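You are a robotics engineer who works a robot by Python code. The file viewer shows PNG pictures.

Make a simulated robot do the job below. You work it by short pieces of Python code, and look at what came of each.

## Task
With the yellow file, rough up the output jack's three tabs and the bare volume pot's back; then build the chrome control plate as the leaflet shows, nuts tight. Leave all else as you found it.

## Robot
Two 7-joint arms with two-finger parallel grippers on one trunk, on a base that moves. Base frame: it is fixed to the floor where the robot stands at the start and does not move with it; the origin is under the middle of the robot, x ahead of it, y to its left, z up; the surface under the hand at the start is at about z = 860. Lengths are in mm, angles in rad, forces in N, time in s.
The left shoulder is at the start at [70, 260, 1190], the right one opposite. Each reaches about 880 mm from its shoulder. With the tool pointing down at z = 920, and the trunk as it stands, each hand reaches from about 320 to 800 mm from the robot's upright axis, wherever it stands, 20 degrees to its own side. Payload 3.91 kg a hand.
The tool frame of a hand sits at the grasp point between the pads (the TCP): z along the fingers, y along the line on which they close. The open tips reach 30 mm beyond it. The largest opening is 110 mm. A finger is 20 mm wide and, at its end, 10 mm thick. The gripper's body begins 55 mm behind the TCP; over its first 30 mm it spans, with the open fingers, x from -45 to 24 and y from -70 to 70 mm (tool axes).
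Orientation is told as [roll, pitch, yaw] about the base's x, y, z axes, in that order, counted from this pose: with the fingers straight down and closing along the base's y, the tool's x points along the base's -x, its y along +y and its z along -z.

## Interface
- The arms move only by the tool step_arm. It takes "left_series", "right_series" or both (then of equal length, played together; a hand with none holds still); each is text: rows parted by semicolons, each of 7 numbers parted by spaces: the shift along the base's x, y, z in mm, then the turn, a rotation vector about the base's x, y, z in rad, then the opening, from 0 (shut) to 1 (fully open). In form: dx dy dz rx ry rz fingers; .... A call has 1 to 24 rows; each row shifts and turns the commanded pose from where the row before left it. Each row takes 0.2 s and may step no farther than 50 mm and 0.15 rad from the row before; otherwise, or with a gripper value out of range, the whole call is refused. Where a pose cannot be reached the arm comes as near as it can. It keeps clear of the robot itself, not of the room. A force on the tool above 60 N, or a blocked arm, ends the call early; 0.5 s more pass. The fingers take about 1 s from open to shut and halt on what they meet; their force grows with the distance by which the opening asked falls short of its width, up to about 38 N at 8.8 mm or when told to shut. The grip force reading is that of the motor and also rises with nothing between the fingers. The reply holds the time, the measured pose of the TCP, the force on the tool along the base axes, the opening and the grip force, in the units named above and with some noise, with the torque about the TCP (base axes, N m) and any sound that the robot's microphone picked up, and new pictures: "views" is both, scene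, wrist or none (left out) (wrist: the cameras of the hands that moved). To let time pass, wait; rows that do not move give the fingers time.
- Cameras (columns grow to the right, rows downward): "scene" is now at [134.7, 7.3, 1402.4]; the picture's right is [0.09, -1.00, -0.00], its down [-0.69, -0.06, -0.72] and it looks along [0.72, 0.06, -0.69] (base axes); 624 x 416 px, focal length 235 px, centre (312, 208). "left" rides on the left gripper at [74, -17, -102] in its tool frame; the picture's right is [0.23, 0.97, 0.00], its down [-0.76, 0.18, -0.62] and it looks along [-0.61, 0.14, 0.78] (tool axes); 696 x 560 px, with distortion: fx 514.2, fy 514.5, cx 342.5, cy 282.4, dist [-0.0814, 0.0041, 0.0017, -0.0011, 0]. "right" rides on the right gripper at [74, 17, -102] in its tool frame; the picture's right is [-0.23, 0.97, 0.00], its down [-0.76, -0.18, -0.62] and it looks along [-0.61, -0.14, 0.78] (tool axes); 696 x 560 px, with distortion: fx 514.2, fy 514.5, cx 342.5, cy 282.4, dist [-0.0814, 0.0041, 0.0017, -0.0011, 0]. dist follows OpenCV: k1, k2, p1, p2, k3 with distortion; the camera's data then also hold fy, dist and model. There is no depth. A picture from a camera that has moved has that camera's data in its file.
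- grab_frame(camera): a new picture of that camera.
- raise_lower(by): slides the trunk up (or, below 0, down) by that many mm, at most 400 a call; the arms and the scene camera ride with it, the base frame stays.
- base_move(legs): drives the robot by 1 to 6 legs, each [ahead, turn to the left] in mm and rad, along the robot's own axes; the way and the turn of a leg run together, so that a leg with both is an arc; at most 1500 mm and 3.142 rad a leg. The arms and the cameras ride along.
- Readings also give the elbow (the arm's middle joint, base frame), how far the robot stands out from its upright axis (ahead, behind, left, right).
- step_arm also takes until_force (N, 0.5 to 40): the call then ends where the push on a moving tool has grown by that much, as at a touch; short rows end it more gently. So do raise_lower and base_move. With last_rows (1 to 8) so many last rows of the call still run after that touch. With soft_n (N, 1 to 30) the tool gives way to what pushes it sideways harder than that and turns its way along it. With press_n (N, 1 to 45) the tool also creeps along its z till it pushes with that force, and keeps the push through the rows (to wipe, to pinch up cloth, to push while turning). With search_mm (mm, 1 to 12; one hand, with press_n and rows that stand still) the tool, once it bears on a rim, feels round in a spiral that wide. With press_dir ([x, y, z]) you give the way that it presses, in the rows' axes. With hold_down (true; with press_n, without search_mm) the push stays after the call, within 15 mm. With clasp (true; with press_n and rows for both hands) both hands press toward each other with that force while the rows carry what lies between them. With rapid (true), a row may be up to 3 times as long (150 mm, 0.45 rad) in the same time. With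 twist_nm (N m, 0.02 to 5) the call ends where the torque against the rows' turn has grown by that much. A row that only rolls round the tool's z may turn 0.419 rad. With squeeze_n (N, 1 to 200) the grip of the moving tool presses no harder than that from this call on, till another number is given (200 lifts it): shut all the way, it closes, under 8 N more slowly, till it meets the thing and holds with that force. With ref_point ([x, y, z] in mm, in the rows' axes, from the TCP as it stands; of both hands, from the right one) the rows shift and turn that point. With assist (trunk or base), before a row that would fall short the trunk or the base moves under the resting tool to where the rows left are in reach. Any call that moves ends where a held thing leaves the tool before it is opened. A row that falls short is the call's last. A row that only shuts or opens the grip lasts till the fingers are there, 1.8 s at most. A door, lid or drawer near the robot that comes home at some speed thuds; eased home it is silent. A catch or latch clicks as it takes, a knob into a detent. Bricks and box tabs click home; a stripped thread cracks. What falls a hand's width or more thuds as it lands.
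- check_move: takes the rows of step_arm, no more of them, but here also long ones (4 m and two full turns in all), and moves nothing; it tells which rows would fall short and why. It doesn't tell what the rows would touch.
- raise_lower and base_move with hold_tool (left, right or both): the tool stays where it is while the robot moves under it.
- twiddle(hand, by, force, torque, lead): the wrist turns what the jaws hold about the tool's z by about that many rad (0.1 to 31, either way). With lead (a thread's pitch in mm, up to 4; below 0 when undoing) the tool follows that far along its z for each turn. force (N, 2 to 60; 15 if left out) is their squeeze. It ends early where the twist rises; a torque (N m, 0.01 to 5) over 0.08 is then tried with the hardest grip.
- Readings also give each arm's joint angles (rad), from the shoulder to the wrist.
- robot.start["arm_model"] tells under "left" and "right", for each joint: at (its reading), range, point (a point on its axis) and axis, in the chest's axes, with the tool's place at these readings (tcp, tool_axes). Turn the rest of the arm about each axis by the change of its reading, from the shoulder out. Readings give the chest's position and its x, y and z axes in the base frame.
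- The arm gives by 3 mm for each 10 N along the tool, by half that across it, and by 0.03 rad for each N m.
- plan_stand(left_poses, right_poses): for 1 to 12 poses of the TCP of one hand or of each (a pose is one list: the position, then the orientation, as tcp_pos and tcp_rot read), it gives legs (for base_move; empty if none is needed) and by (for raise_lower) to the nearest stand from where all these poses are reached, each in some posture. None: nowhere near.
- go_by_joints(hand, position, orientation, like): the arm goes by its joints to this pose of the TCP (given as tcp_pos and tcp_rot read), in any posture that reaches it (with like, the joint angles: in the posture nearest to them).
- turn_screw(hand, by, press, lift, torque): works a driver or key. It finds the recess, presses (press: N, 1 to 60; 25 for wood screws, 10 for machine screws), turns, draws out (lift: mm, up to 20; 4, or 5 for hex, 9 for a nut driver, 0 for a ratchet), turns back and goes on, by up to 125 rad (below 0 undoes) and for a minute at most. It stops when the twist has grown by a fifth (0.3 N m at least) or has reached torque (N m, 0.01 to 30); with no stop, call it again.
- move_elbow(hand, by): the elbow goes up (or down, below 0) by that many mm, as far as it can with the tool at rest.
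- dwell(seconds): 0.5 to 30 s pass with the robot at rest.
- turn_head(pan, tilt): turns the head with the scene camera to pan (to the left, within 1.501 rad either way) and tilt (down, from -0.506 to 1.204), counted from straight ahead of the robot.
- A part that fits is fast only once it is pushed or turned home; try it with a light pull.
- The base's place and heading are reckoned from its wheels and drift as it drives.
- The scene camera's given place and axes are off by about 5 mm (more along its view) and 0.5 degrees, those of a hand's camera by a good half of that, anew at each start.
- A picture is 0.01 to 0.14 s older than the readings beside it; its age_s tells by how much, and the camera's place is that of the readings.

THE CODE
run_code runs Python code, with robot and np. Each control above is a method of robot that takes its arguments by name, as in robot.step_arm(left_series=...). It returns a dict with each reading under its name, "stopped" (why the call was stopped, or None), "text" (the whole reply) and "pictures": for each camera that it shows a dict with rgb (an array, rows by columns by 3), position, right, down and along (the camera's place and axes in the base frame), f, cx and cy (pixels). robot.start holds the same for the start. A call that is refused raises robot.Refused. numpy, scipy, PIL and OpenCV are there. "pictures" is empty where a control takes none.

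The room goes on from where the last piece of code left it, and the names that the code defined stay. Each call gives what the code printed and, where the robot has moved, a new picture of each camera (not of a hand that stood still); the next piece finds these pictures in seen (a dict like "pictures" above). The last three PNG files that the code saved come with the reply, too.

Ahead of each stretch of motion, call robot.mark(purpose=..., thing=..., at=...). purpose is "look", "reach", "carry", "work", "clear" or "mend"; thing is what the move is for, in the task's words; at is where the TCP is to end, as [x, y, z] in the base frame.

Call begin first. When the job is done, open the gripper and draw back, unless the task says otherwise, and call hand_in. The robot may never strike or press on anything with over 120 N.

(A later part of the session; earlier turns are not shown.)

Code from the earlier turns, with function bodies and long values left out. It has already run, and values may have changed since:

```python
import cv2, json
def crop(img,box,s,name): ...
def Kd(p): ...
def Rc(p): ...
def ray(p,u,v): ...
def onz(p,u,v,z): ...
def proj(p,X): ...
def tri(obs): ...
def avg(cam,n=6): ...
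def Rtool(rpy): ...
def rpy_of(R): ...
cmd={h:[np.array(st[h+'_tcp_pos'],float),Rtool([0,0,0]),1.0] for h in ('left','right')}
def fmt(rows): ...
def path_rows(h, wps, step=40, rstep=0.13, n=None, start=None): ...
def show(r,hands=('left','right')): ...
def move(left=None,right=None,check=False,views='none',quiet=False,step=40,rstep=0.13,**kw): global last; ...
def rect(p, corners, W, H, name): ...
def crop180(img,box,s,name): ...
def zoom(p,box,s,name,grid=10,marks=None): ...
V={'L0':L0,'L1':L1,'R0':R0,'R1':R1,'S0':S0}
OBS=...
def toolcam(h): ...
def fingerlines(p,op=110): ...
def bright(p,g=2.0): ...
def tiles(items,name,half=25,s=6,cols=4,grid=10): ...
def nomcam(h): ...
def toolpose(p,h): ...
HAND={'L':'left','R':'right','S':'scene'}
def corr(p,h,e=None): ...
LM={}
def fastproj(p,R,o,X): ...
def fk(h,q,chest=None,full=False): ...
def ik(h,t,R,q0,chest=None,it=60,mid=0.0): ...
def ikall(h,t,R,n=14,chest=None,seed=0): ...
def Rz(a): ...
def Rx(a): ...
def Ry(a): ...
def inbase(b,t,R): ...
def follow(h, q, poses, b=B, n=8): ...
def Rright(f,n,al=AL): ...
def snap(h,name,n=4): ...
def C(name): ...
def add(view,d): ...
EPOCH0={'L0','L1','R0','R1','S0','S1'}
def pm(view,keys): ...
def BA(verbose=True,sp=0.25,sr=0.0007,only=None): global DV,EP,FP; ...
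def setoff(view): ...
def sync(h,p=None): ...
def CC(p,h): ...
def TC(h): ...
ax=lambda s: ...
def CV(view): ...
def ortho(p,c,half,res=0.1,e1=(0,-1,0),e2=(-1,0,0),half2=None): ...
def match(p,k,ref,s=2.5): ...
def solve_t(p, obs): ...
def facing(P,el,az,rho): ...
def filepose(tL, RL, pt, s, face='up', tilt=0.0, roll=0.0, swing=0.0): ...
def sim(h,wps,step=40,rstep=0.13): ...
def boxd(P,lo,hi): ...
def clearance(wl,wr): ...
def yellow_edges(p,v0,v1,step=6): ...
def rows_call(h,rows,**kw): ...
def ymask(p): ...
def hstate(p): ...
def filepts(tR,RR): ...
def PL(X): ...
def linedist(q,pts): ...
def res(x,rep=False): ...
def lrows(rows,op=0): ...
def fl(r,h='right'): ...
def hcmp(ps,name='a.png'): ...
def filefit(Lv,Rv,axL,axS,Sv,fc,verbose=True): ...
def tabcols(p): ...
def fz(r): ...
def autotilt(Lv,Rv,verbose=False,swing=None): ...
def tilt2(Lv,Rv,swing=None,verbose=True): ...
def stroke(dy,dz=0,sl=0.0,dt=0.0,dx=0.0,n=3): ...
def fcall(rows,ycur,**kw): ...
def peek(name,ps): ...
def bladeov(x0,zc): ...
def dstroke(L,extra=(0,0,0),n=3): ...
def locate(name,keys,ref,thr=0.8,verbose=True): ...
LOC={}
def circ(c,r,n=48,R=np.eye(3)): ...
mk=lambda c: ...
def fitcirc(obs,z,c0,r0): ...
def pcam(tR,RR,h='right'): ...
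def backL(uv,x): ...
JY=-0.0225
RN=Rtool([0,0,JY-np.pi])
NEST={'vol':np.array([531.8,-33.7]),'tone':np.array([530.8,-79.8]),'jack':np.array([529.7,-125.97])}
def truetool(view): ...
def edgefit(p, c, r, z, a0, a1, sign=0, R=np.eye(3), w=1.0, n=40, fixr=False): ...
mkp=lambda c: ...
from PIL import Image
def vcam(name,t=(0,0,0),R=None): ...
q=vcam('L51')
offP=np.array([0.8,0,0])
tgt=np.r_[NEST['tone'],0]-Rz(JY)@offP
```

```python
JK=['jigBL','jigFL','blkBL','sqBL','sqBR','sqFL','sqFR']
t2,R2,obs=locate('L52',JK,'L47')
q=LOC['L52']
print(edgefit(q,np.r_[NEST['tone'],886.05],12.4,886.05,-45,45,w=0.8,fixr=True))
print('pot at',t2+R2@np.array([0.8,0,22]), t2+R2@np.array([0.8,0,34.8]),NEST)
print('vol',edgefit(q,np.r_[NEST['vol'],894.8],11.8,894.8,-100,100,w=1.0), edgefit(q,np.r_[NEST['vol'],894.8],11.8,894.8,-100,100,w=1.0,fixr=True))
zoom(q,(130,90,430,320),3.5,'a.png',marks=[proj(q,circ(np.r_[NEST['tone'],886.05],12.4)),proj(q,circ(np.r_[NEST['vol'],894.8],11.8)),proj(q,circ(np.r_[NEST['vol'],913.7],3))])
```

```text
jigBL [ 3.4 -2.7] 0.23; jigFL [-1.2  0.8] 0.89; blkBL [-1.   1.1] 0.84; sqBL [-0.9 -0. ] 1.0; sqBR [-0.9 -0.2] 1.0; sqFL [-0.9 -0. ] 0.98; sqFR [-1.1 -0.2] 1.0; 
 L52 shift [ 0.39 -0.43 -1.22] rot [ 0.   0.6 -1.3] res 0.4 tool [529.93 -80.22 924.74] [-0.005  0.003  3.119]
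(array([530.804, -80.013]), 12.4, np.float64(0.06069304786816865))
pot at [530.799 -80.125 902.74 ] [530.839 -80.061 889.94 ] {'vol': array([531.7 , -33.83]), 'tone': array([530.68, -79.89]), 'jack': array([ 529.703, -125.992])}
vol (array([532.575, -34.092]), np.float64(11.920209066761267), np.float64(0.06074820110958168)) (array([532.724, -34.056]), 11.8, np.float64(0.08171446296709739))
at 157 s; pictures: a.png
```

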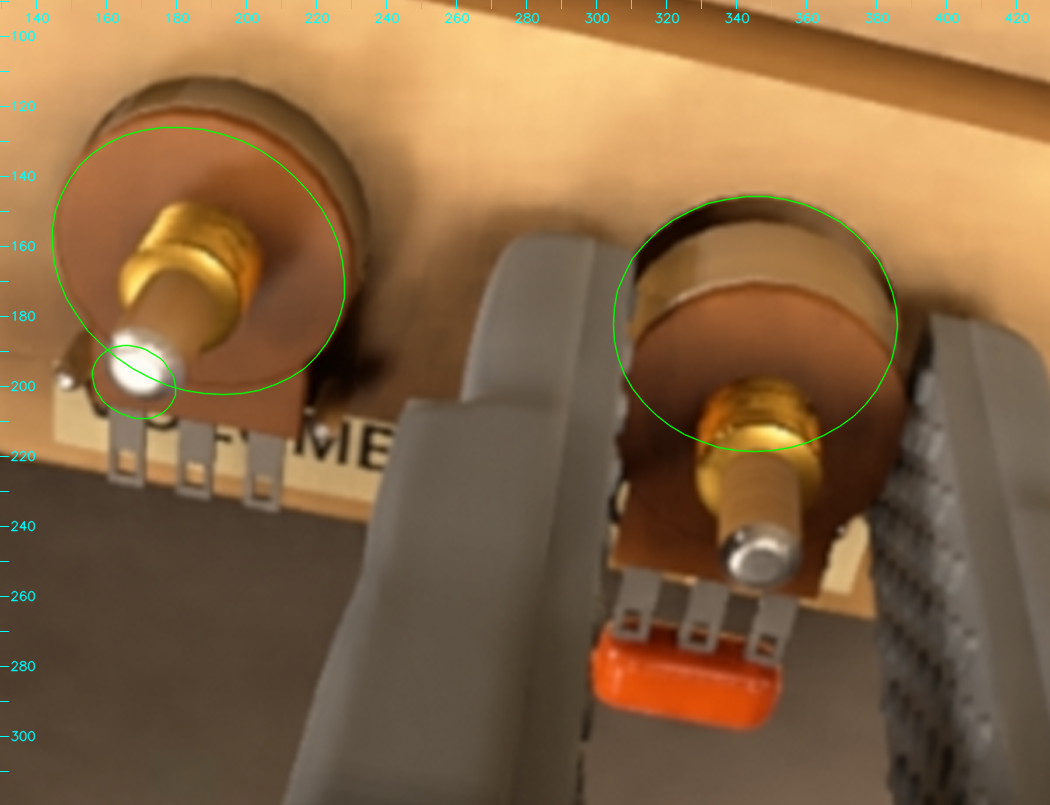

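```python
rows=[[-0.05,0.15,-2,0,0,0,0]]+[[0,0,-2,0,0,0,0]]+[[0,0,-1,0,0,0,0]]*8
r=rows_call('left',rows,until_force=5)
pL=snap('left','L53'); pR=snap('right','R53')
t2,R2,obs=locate('L53',JK,'L52' if False else 'L47')
```

```text
t 160.2 stopped: stopped in row 10 (left hand): the force on the tool changed by as much as was asked; the commanded pose now lies on the row's line, as far along as the tool got
  left pos [528.5, -79.9, 915.5] rot [-0.006, 0.005, 3.121] F [0.9, -0.1, 0.3] T [-0.01, -0.07, 0.0] open 22.8 gf 38.2 q [1.869, -0.033, -1.995, 1.972, -1.066, 0.112, 0.576]
  * left joints allow a turn about the tool's z of [3.665, -2.443]
  * stopped in row 10 (left hand) the force on the tool changed by as much as was asked; the commanded pose now lies on the row's line, as far along as the tool got
L53 tool [530.626 -79.162 916.984] [-0.004  0.005  3.12 ]
R53 tool [ 503.864 -296.563  964.297] [-0.003 -0.552  1.424]
jigBL [-2.5 -3.5] 0.16; jigFL [0.8 0.7] 0.89; blkBL [0.6 0.9] 0.84; sqBL [0.9 0.9] 1.0; sqBR [0.8 0.9] 1.0; sqFL [1.9 0.6] 0.79; sqFR [0.8 0.8] 1.0; 
 L53 shift [-0.73 -0.84  0.07] rot [ 0.1  0.4 -1.1] res 0.3 tool [529.91 -80.   917.05] [-0.004  0.004  3.119]
at 160 s; pictures: scene, left
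```

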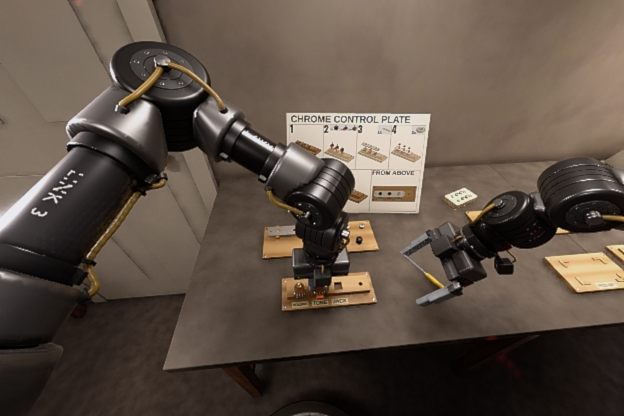

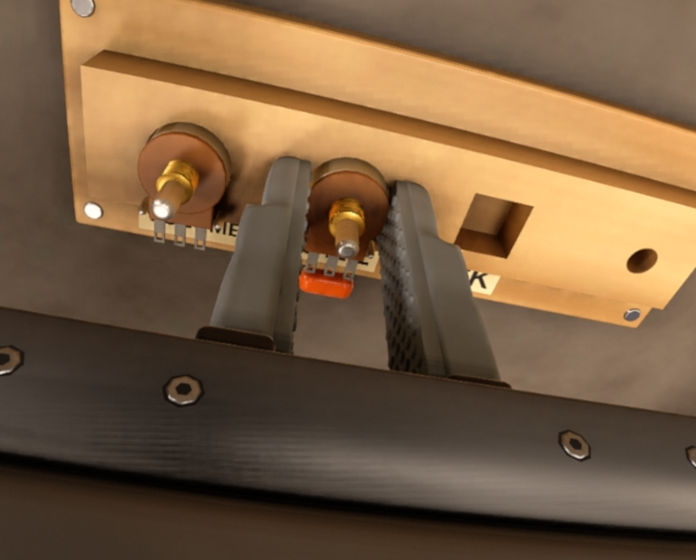

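```python
robot.mark(purpose='clear',thing='tone pot',at=[530,-80,950])
cmd['left'][2]=0.0
r=move(left=[(None,None,0.30)],quiet=True)
RJ=Rtool([0,0,0.353-np.pi])
robot.mark(purpose='reach',thing='output jack',at=[673.6,-92,932])
r=move(left=[([530,-80,950],None,0.30,2),([560,-82,954],Rtool([0,0,3.2]),0.28,1),([662,-91,948],RJ,0.27,3),([673.6,-92,940],RJ,0.27,1),([673.6,-92,931],RJ,0.27,1),(None,None,None,2)])
pL=snap('left','L54'); pR=snap('right','R54')
zoom(pR,(300,100,696,420),2.5,'a.png')
```

```text
t 163.2 stopped: None
  left pos [671.3, -93.1, 928.8] rot [-0.003, 0.004, -2.788] F [-0.1, -0.3, 0.7] T [-0.01, -0.02, -0.01] open 29.4 gf 0.1 q [1.843, -0.019, -2.072, 1.443, -1.103, 0.33, 0.456]
  * left_mean force [0.07, -0.18, 0.16]
  * right_mean force [0.3, 0.18, -0.09]
  * left joints allow a turn about the tool's z of [3.665, -2.618]
L54 tool [671.482 -91.556 929.587] [-0.002  0.003 -2.787]
R54 tool [ 503.974 -296.562  964.304] [-0.004 -0.552  1.424]
at 163 s; pictures: scene, left, a.png
```

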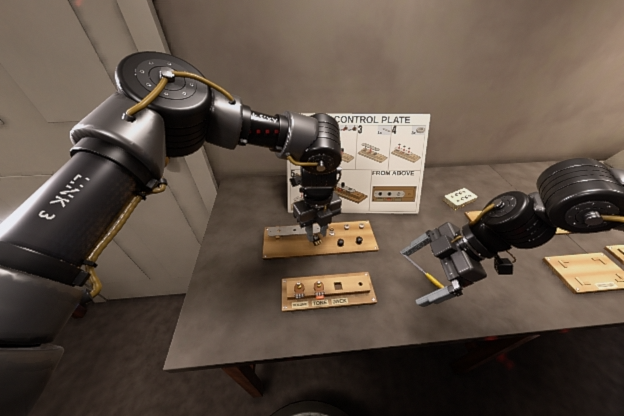

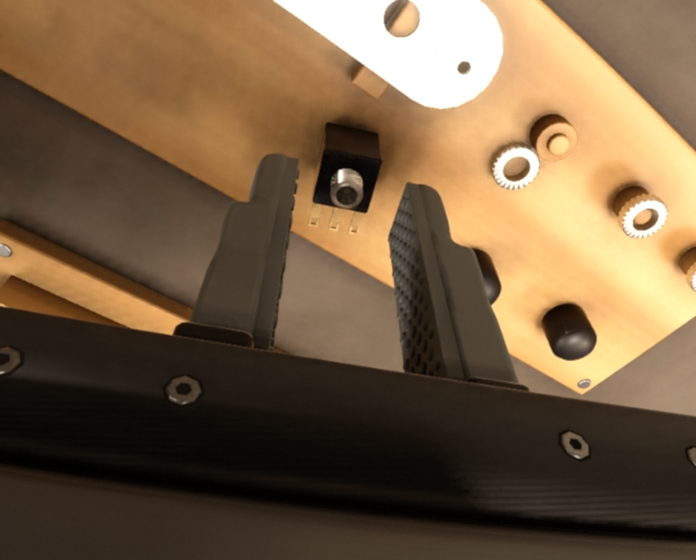

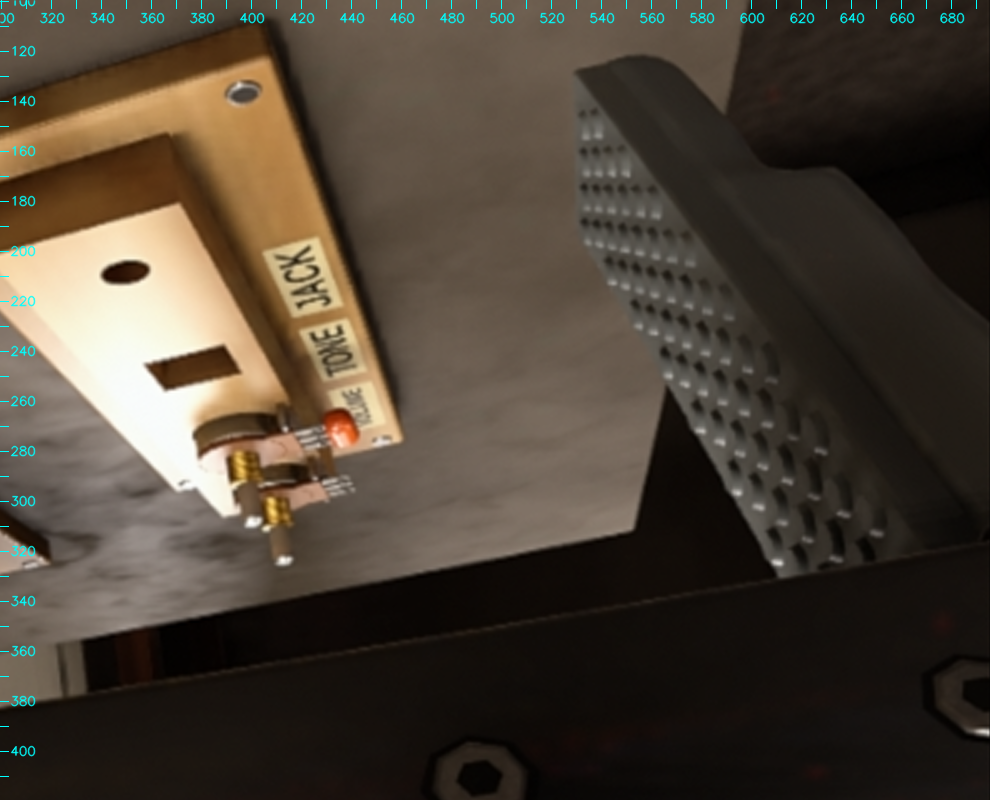

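```python
BK=['plR','plRs','nutA','pegA','nutB']
t2,R2,obs=locate('L54',BK,'L3')
q=LOC['L54']
def jackbox(c,yaw,z,hx=9.1,hy=8.6):
    P=np.array([[hx,hy,0],[hx,-hy,0],[-hx,-hy,0],[-hx,hy,0],[hx,hy,0]])@Rz(yaw).T
    return P+np.r_[c[:2],z]
qq=dict(q); qq['rgb']=bright(q,0.5) if isinstance(bright(q,0.5),np.ndarray) else bright(q,0.5)['rgb']
zoom(qq,(290,110,400,245),7,'a.png',marks=[proj(q,jackbox([673.6,-92],0.353,891.9)),proj(q,jackbox([673.6,-92],0.353,870)),proj(q,circ([673.6,-92,900.4],4.75))])
```

```text
plR [-1.5  1. ] 0.4; plRs [-0.5  1.5] 0.99; nutA [-0.5  1.8] 0.99; pegA [-0.5  1.7] 0.99; nutB [-0.5  2. ] 0.99; 
 L54 shift [ 0.6  -1.26  0.77] rot [-0.1 -0.   0.1] res 0.3 tool [672.07 -92.82 930.35] [-0.002  0.002 -2.787]
at 163 s; pictures: a.png
```

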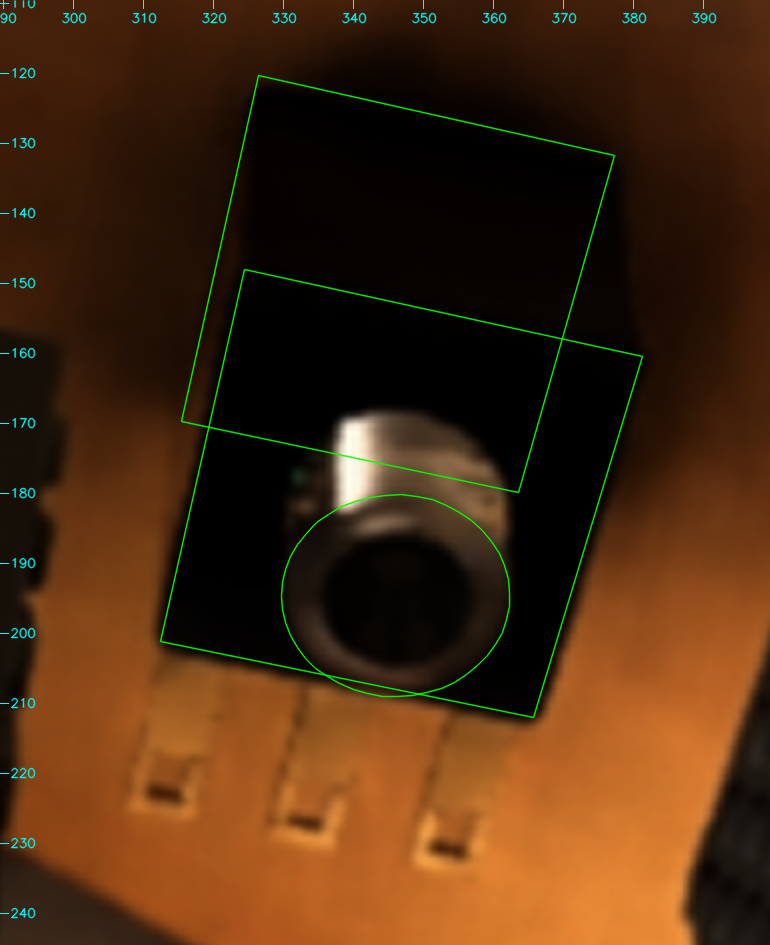

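```python
robot.mark(purpose='reach',thing='output jack',at=[673.4,-92.1,914.4])
r=move(left=[([673.4,-92.1,914.6],RJ,None,3),(None,None,None,2)])
r=move(left=[(None,None,0.0)])
pL=snap('left','L55')
t2,R2,obs=locate('L55',BK,'L3')
q=vcam('L55'); qq=dict(q); b=bright(q,1.6); qq['rgb']=b if isinstance(b,np.ndarray) else b['rgb']
zt=891.9-t2[2]
zoom(qq,(290,120,400,270),6,'a.png',marks=[proj(q,jackbox([0,0],0,zt)),proj(q,jackbox([0,0],0,zt-22)),proj(q,circ([0,0,zt+8.5],4.75))])
```

```text
t 164.2 stopped: None
  left pos [672.6, -91.0, 914.7] rot [0.002, -0.009, -2.788] F [0.1, -0.5, -0.5] T [0.02, 0.0, 0.01] open 29.4 gf 0.1 q [1.812, -0.017, -2.082, 1.426, -1.086, 0.316, 0.44]
  * left_mean force [0.32, 0.24, -0.14]
  * right_mean force [-0.24, 0.17, -0.07]
  * left joints allow a turn about the tool's z of [3.665, -2.618]
t 165.0 stopped: None
  left pos [674.1, -91.1, 914.2] rot [0.002, -0.009, -2.788] F [-0.5, 0.6, 0.6] T [-0.05, 0.01, -0.01] open 16.7 gf 37.7 q [1.812, -0.016, -2.082, 1.428, -1.086, 0.316, 0.44]
  * left_mean force [0.09, 0.01, 0.33]
  * right_mean force [-0.01, -0.21, -0.05]
  * left joints allow a turn about the tool's z of [3.665, -2.618]
L55 tool [674.241 -92.323 915.014] [ 0.001 -0.009 -2.788]
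plR [ 0.1 -1. ] 0.98; plRs [ 0.2 -1.1] 0.99; nutA [ 0.1 -1.2] 0.99; pegA [ 0.2 -1.2] 0.99; nutB [ 0.1 -1.4] 0.98; 
 L55 shift [-0.21  0.9  -0.45] rot [ 0.   0.  -0.1] res 0.2 tool [674.03 -91.42 914.57] [ 0.001 -0.009 -2.788]
at 165 s; pictures: scene, left, a.png
```

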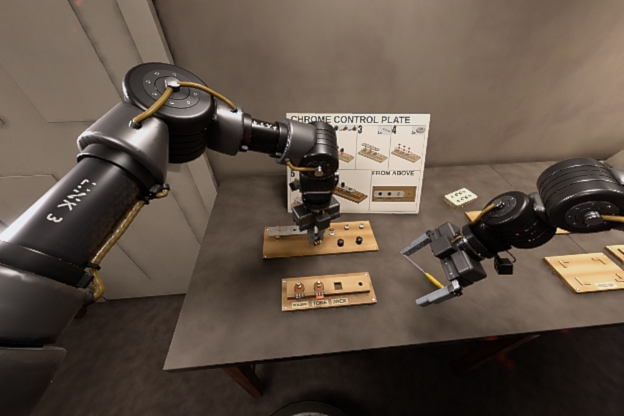

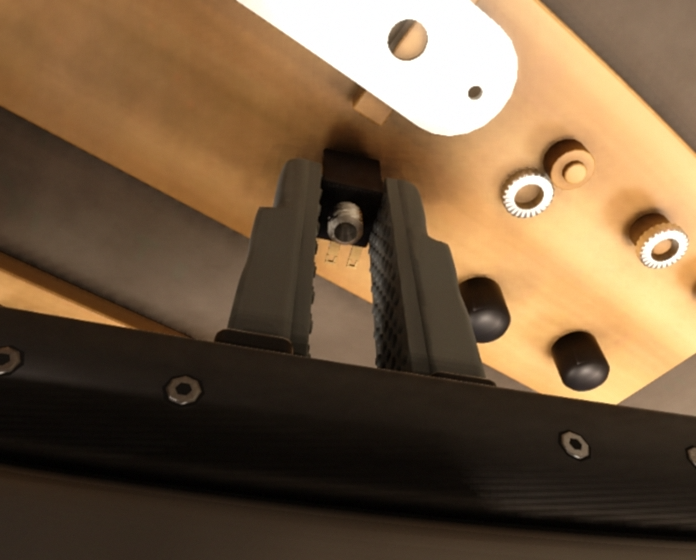

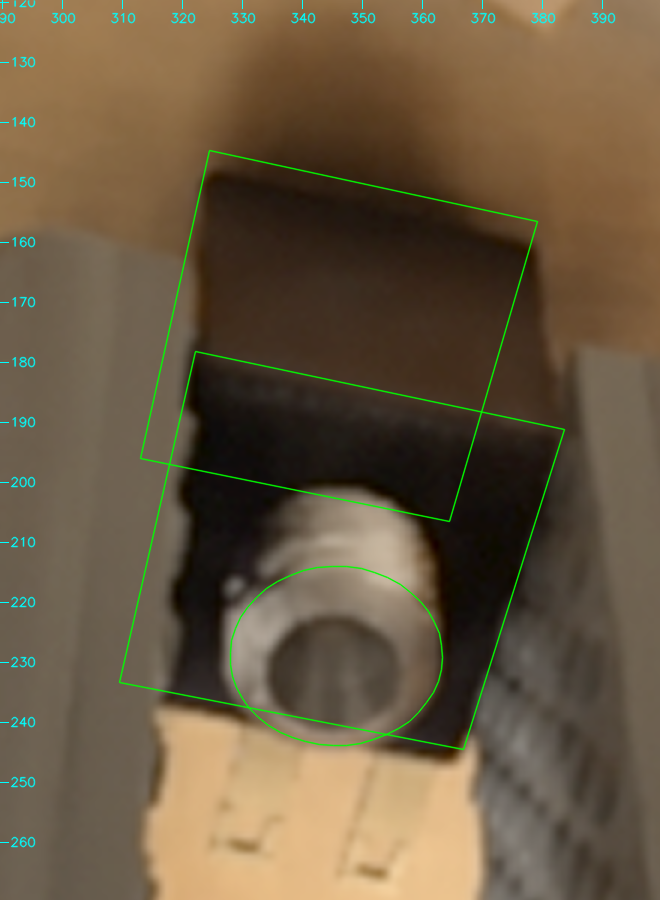

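```python
offJ=np.array([-1.0,0,0])
tgt=np.r_[NEST['jack'],0]-Rz(JY)@offJ
robot.mark(purpose='carry',thing='output jack',at=[tgt[0],tgt[1],917])
r=move(left=[([673,-92,935],None,None,1),([645,-100,952],Rtool([0,0,-2.88]),None,1),([545,-123,952],RN,None,3),([tgt[0],tgt[1],945],RN,None,1),([tgt[0],tgt[1],936],RN,None,1),(None,None,None,2)])
pL=snap('left','L56'); pR=snap('right','R56')
JK=['jigFL','blkBL','sqBL','sqBR','hole','jigBR','blkBR']
```

```text
t 167.3 stopped: None
  left pos [529.8, -125.9, 933.7] rot [-0.001, 0.009, 3.123] F [-0.1, -0.1, -0.5] T [-0.01, 0.02, 0.01] open 16.7 gf 37.4 q [1.897, -0.131, -1.953, 1.84, -1.087, 0.195, 0.565]
  * left_mean force [-0.04, -0.39, 0.0]
  * right_mean force [-0.11, 0.13, 0.38]
  * left joints allow a turn about the tool's z of [3.665, -2.443]
L56 tool [ 530.056 -125.603  933.971] [-0.001  0.01   3.121]
R56 tool [ 504.066 -296.659  964.208] [-0.003 -0.552  1.424]
at 167 s; pictures: scene, left
```

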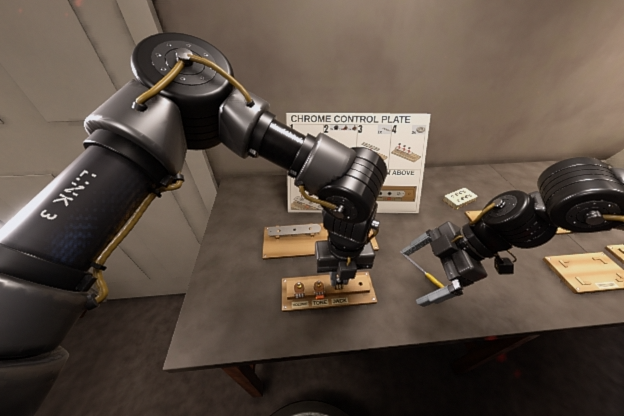

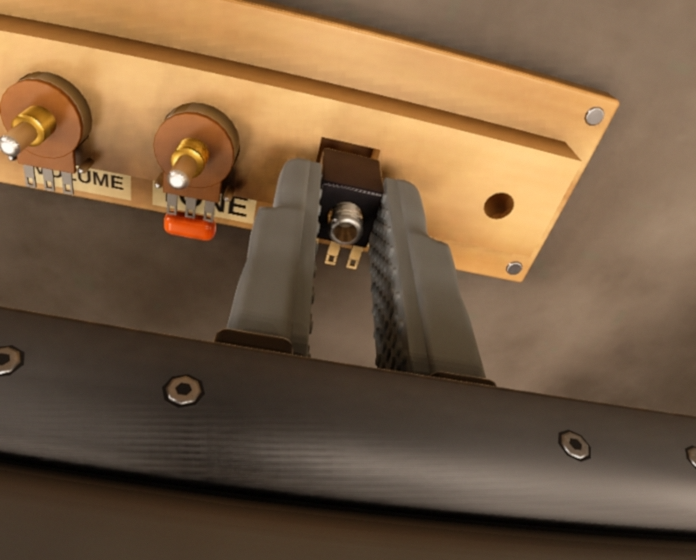

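```python
for k in ['sqBL','sqBR','sqFL','sqFR','hole','jigBR','blkBR','blkFR','jigFR']: print(k,LM[k], sorted(v for v in OBS if k in OBS[v]) if isinstance(OBS,dict) else '')
t2,R2,obs=locate('L56',['sqBL','sqBR','hole','jigBR','blkBR','jigFR'],{'sqBL':'L47','sqBR':'L47','hole':'L47','jigBR':'L45','blkBR':'L45','jigFR':'L45'})
q=LOC['L56']
def jackT(t,R,off,dz):
    P=np.array([[9.1,8.6],[9.1,-8.6],[-9.1,-8.6],[-9.1,8.6],[9.1,8.6]])+off
    return np.c_[P[:,0],-P[:,1],np.full(5,dz)]@R.T+t
sq=np.array([LM[k] for k in ['sqBL','sqBR','sqFR','sqFL','sqBL']])
Pb=jackT(t2,R2,np.array([-1.1,0]),44.6); Pt=jackT(t2,R2,np.array([-0.8,0]),22.6)
print(Pb[:4].mean(0),Pt[:4].mean(0),sq[:4].mean(0))
zoom(q,(295,120,405,270),6,'a.png',marks=[proj(q,sq),proj(q,Pb),proj(q,Pt)])
q=CV('R56'); uv=proj(q,Pb[:4].mean(0))[0]
zoom(q,(uv[0]-50,uv[1]-40,uv[0]+50,uv[1]+60),8,'b.png',marks=[proj(q,sq),proj(q,Pb)])
```

```text
sqBL [ 539.795 -116.688  886.071] []
sqBR [ 539.422 -135.638  886.093] []
sqFL [ 519.967 -116.408  886.021] []
sqFR [ 519.63  -135.236  886.061] []
hole [ 528.477 -180.117  886.05 ] []
jigBR [ 560.914 -206.474  870.474] []
blkBR [ 550.168 -200.465  886.061] []
blkFR [ 511.002 -199.974  886.049] []
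jigFR [ 495.15  -204.942  870.48 ] []
sqBL [0.9 0.9] 0.99; sqBR [1.  0.9] 0.97; hole [3.1 2.9] 0.11; jigBR [3.5 3.5] 1.0; blkBR [3.5 3.5] 1.0; jigFR [3.5 3.5] 1.0; 
 L56 shift [-1.01 -0.69  3.37] rot [ -1.7   0.3 -22.6] res 4.4 tool [ 530.13 -126.06  937.27] [0.001 0.009 3.099]
[ 529.452 -126.05   892.658] [ 529.545 -126.042  914.66 ] [ 529.703 -125.992  886.062]
at 167 s; pictures: a.png, b.png
```

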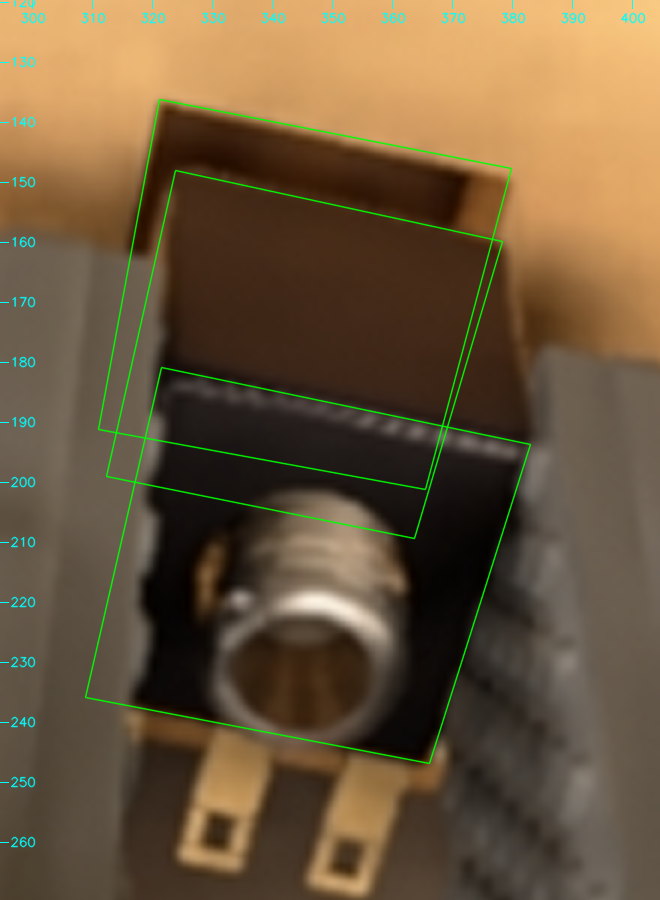

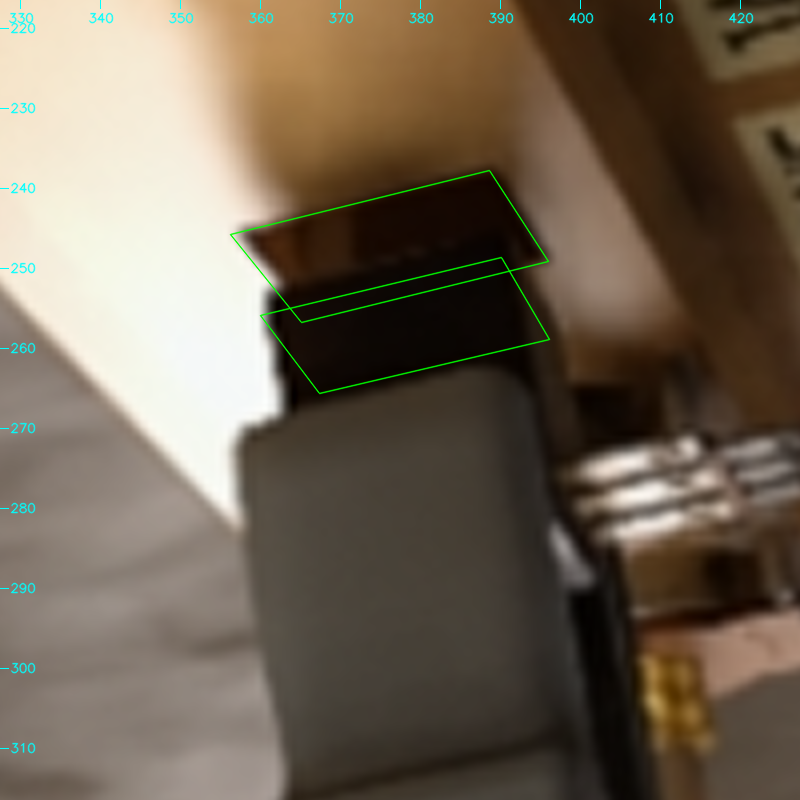

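```python
p=C('L56')
ims=[]
for k in ['sqBL','sqBR','hole','jigBR','blkBR','jigFR']:
    uv=proj(p,LM[k])[0]; print(k,uv)
    u,v=int(uv[0]),int(uv[1]); ims.append(zoom(p,(u-20,v-20,u+20,v+20),9,None,grid=10,marks=[uv]))
Image.fromarray(np.vstack([np.hstack(ims[:3]),np.hstack(ims[3:])])).save('a.png')
```

```text
sqBL [323.311 139.781]
sqBR [382.546 152.8  ]
hole [501.294 208.66 ]
jigBR [597.56  119.054]
blkBR [584.632 163.687]
jigFR [516.824 270.282]
at 167 s; pictures: a.png
```

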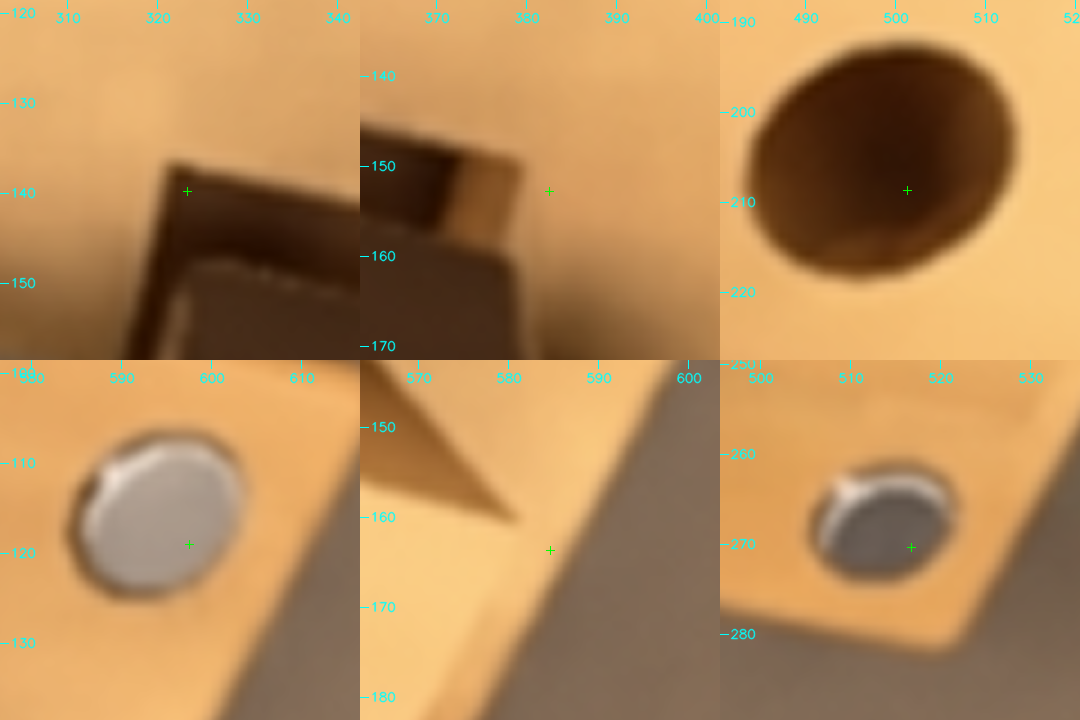

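```python
def locate_obs(name,obs,setcmd=True):
    h=HAND[name[0]]; p=C(name)
    x,e=solve_t(p,obs); t,R=toolpose(V[name],h); c=np.mean([LM[k] for k in obs],0); Q=cv2.Rodrigues(x[3:])[0]
    t2=Q@(t-c)+c+x[:3]; R2=Q@R
    q=dict(p); q['position']=Q@(p['position']-c)+c+x[:3]
    for k in ('right','down','along'): q[k]=Q@p[k]
    LOC[name]=q
    print(name,'shift',x[:3].round(2),'rot',(x[3:]*1000).round(1),'res',np.abs(e).max(),'tool',t2.round(2),rpy_of(R2).round(4))
    if setcmd: cmd[h][0],cmd[h][1]=t2,R2
    return t2,R2
t2,R2=locate_obs('L56',{'sqBL':(320.9,136.3),'sqBR':(379.9,149.2),'hole':(498.6,205.5),'jigBR':(594.2,116.0),'blkBR':(581.6,160.6),'jigFR':(514.0,267.8)})
q=LOC['L56']
Pb=jackT(t2,R2,np.array([-1.1,0]),44.6); Pt=jackT(t2,R2,np.array([-0.8,0]),22.6)
print(Pb[:4].mean(0),Pt[:4].mean(0),sq[:4].mean(0))
zoom(q,(295,120,405,270),6,'a.png',marks=[proj(q,sq),proj(q,Pb),proj(q,Pt)])
q=CV('R56'); uv=proj(q,Pb[:4].mean(0))[0]
zoom(q,(uv[0]-50,uv[1]-40,uv[0]+50,uv[1]+60),8,'b.png',marks=[proj(q,sq),proj(q,Pb)])
```

```text
L56 shift [-0.44 -0.93  1.09] rot [-0.1 -0.4  1. ] res 0.4 tool [ 529.55 -126.53  935.05] [-0.001  0.01   3.123]
[ 528.899 -126.468  890.445] [ 528.979 -126.494  912.446] [ 529.703 -125.992  886.062]
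at 167 s; pictures: a.png, b.png
```

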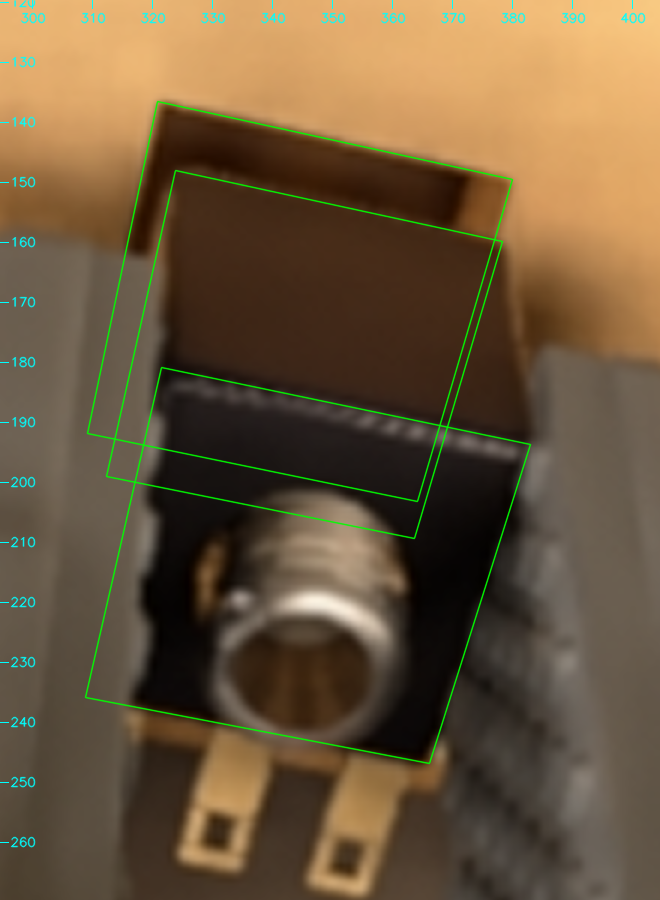

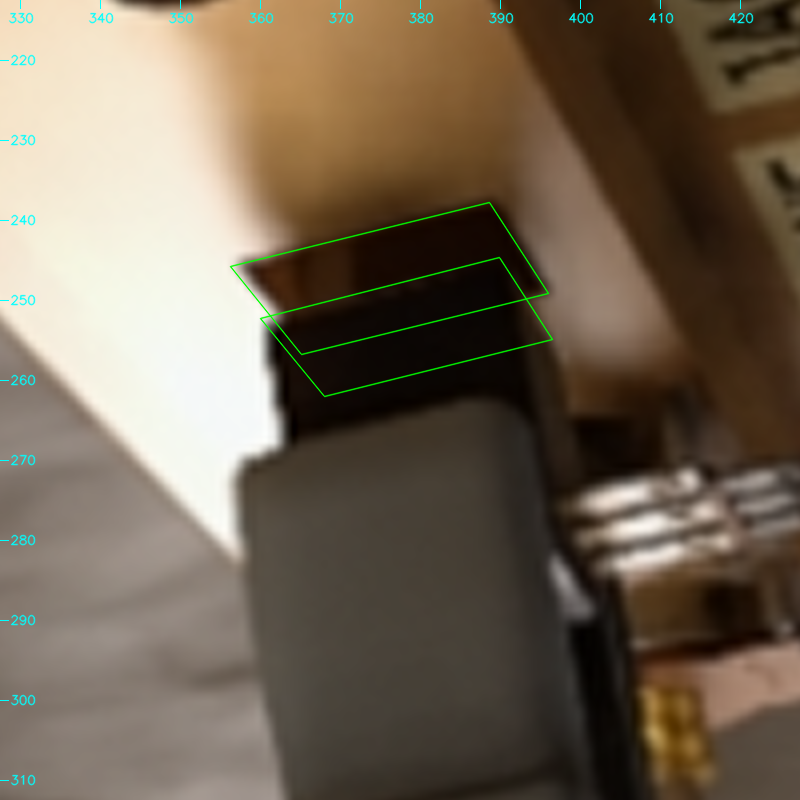

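```python
rows=[[0.8,0.45,-2,0,0,0,0],[0,0,-1.5,0,0,0,0],[0,0,-1.5,0,0,0,0]]+[[0,0,-2,0,0,0,0]]*5+[[0,0,-1,0,0,0,0]]*8
r=rows_call('left',rows,until_force=5)
pL=snap('left','L57'); pR=snap('right','R57')
q=CV('R57'); uv=proj(q,[529.7,-126,890])[0]
zoom(q,(uv[0]-50,uv[1]-40,uv[0]+60,uv[1]+60),8,'b.png',marks=[proj(q,sq)])
```

```text
t 171.0 stopped: stopped in row 16 (left hand): the force on the tool changed by as much as was asked; the commanded pose now lies on the row's line, as far along as the tool got
  left pos [530.7, -126.3, 916.4] rot [0.002, 0.003, 3.122] F [-3.1, -1.6, -0.5] T [-0.02, 0.09, 0.02] open 16.6 gf 38.8 q [1.857, -0.131, -1.977, 1.822, -1.075, 0.166, 0.548]
  * left joints allow a turn about the tool's z of [3.665, -2.443]
  * stopped in row 16 (left hand) the force on the tool changed by as much as was asked; the commanded pose now lies on the row's line, as far along as the tool got
L57 tool [ 530.892 -125.018  916.497] [0.001 0.003 3.122]
R57 tool [ 502.808 -295.806  963.254] [-0.004 -0.554  1.427]
at 171 s; pictures: scene, left, b.png
```

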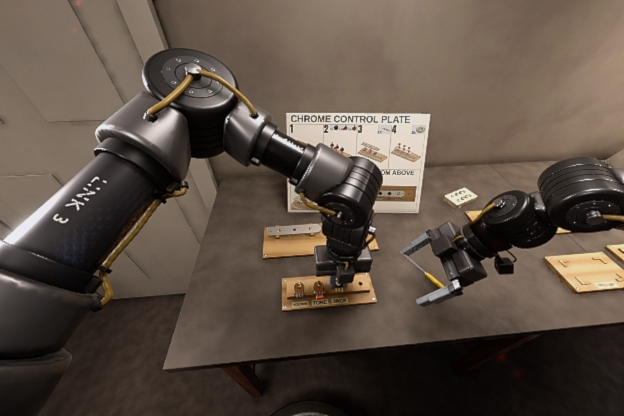

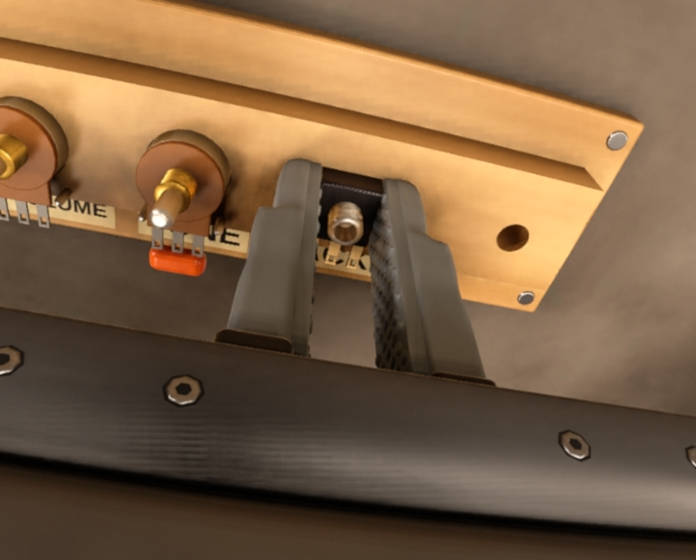

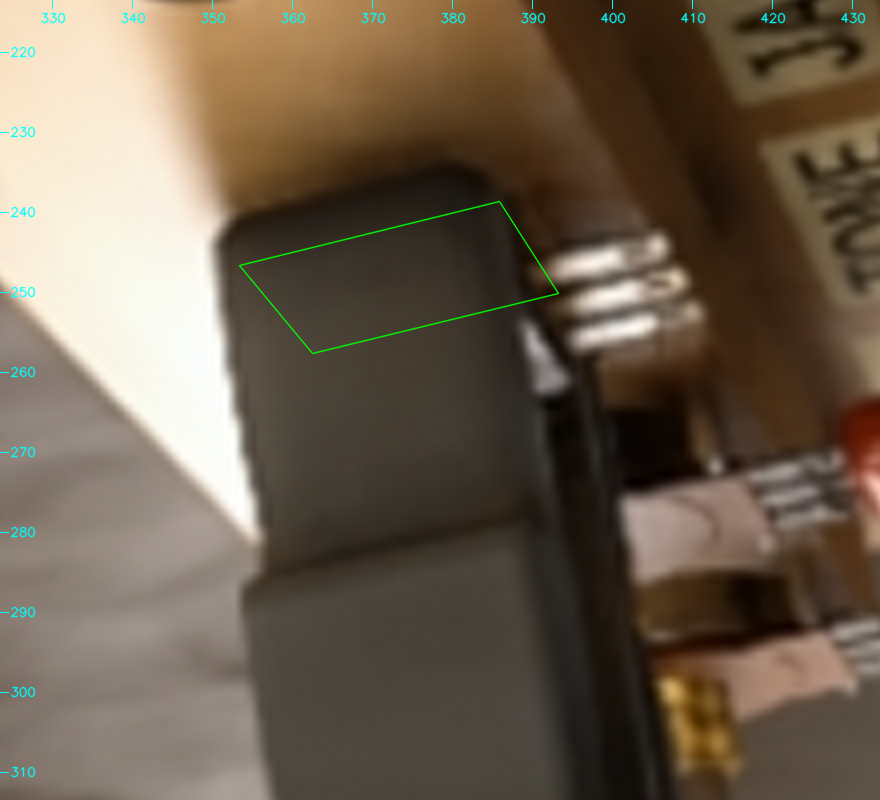

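```python
S=snap('scene','S57')
zoom(S,(270,100,450,270),5,'a.png')
Image.fromarray(np.vstack([np.hstack([V['R57']['rgb'],V['R1']['rgb']]),np.hstack([V['L1']['rgb'],V['S1']['rgb'][:, :].copy() if False else V['R3']['rgb']])])).save('b.png')
print({k:np.round(V[k]['position'],1) for k in V if k[0]=='S'}, EPOCH0)
```

```text
{'S0': array([ 134.7,    7.3, 1402.4]), 'S1': array([ 134.9,    6.9, 1402.1]), 'S6': array([ 263.4,  -31.5, 1402.9]), 'S10': array([ 263.2,  -32.3, 1402.7]), 'S11': array([ 263.4,  -32.4, 1402.7]), 'S12': array([ 263.6,  -32. , 1404.4]), 'S15': array([ 263.5,  -32.4, 1401.2]), 'S17': array([ 263.4,  -32.4, 1401.2]), 'S24': array([ 263. ,  -32.4, 1402.1]), 'S42': array([ 263.2,  -32.5, 1403.7]), 'S57': array([ 262.7,  -32.7, 1405.7])} {'L0', 'S1', 'R0', 'R1', 'L1', 'S0'}
at 171 s; pictures: a.png, b.png
```

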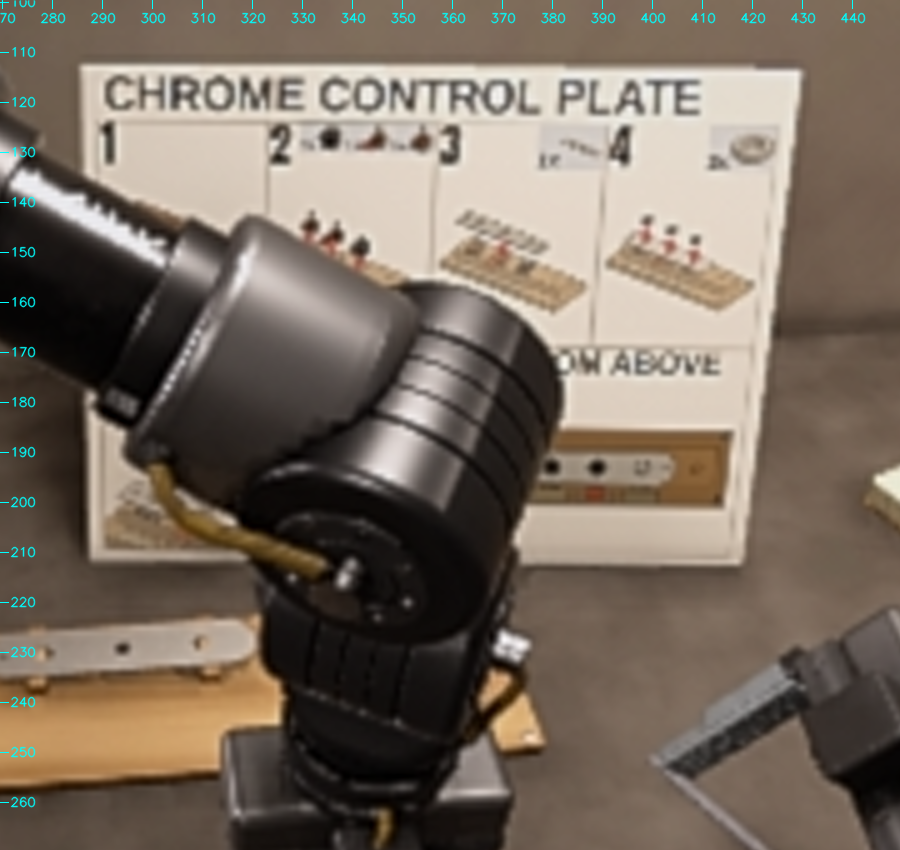

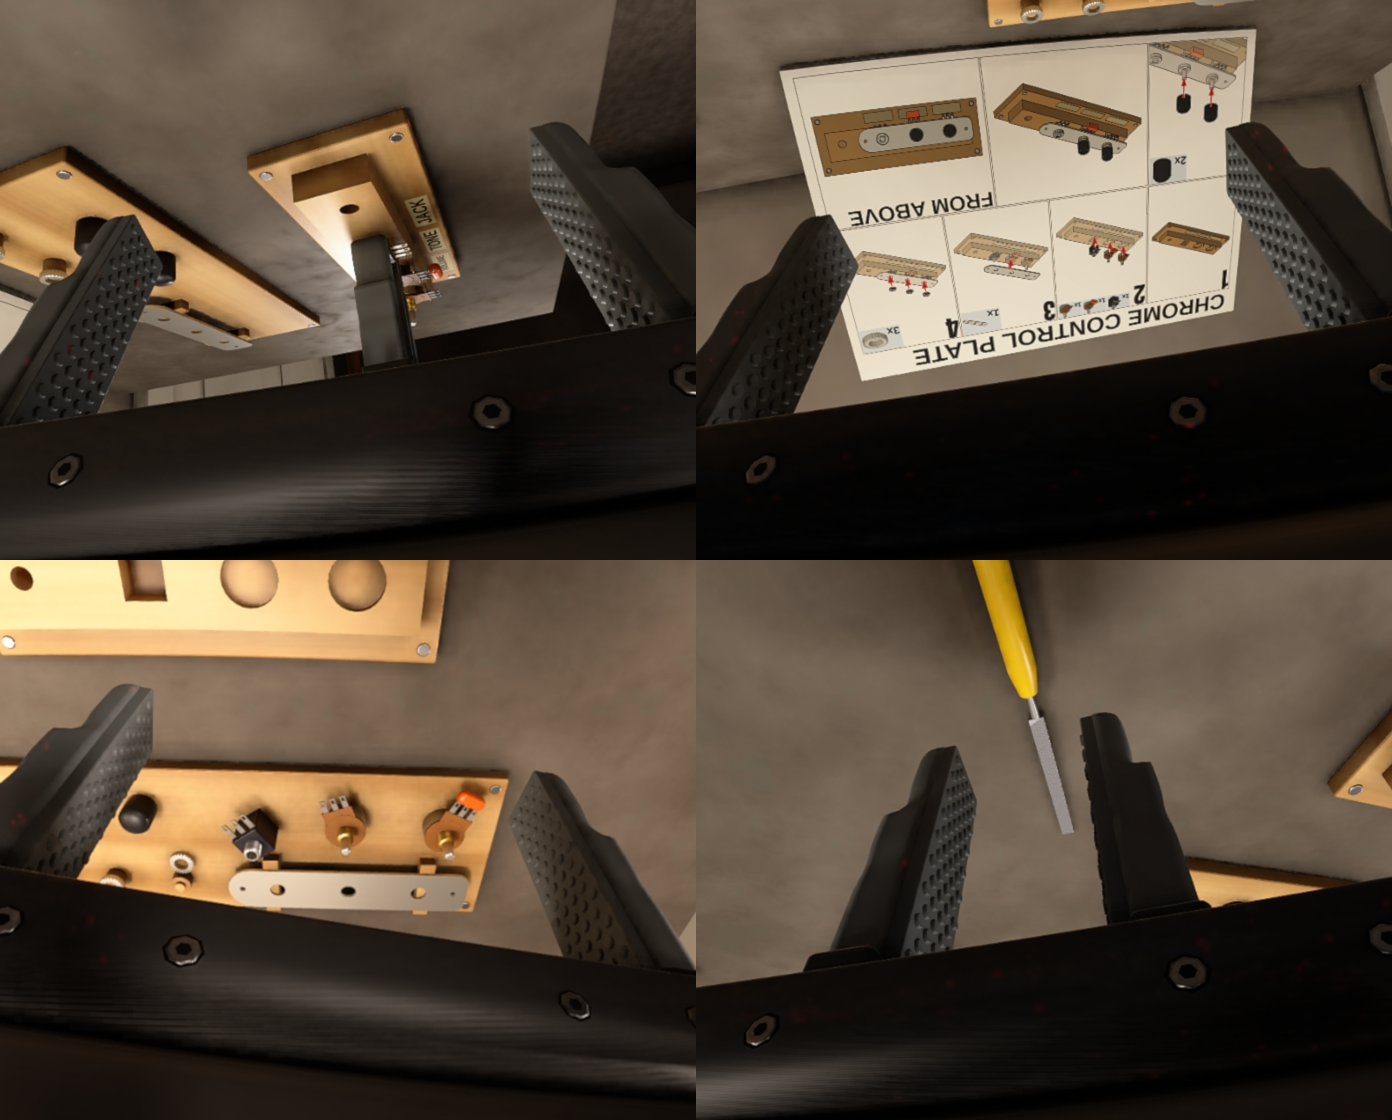

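```python
r1=CV('R1')
for k,(a,b) in {'TL':((286,112.7),(537,310)),'TR':((430,113.5),(166,380)),'BL':((287.3,212),(560,28)),'BR':((418.3,212.5),(84,70))}.items():
    print(k,tri([(S,*a),(r1,*b)]))
o1=ortho(CV('L1'),[720,-34,880.4],100,res=0.2,half2=35)
o2=ortho(LOC['L55'],[720,-34,880.4],100,res=0.2,half2=35)
o3=ortho(CV('L2'),[720,-34,880.4],100,res=0.2,half2=35)
Image.fromarray(np.vstack([o1,o2,o3])).save('a.png')
print(LM['plR'],LM['plMid'],LM['plL'],LM['plRs'],LM['plLs'])
```

```text
TL (array([ 962.56 ,  -33.588, 1126.525]), [array([ 0.1, -0.1]), array([ 0.2, -0.3])])
TR (array([ 911.066, -454.227, 1125.732]), [array([ 0.1, -0. ]), array([ 0.2, -0.2])])
BL (array([814.529, -12.941, 862.099]), [array([ 0.1, -0.2]), array([ 0.5, -0.7])])
BR (array([ 763.409, -436.714,  862.177]), [array([-0.2,  0.1]), array([-0.5,  0.5])])
[718.879 -80.317 880.455] [719.882 -34.212 880.47 ] [720.778  11.721 880.469] [ 718.176 -103.252  880.483] [721.208  34.508 880.469]
at 171 s; pictures: a.png
```

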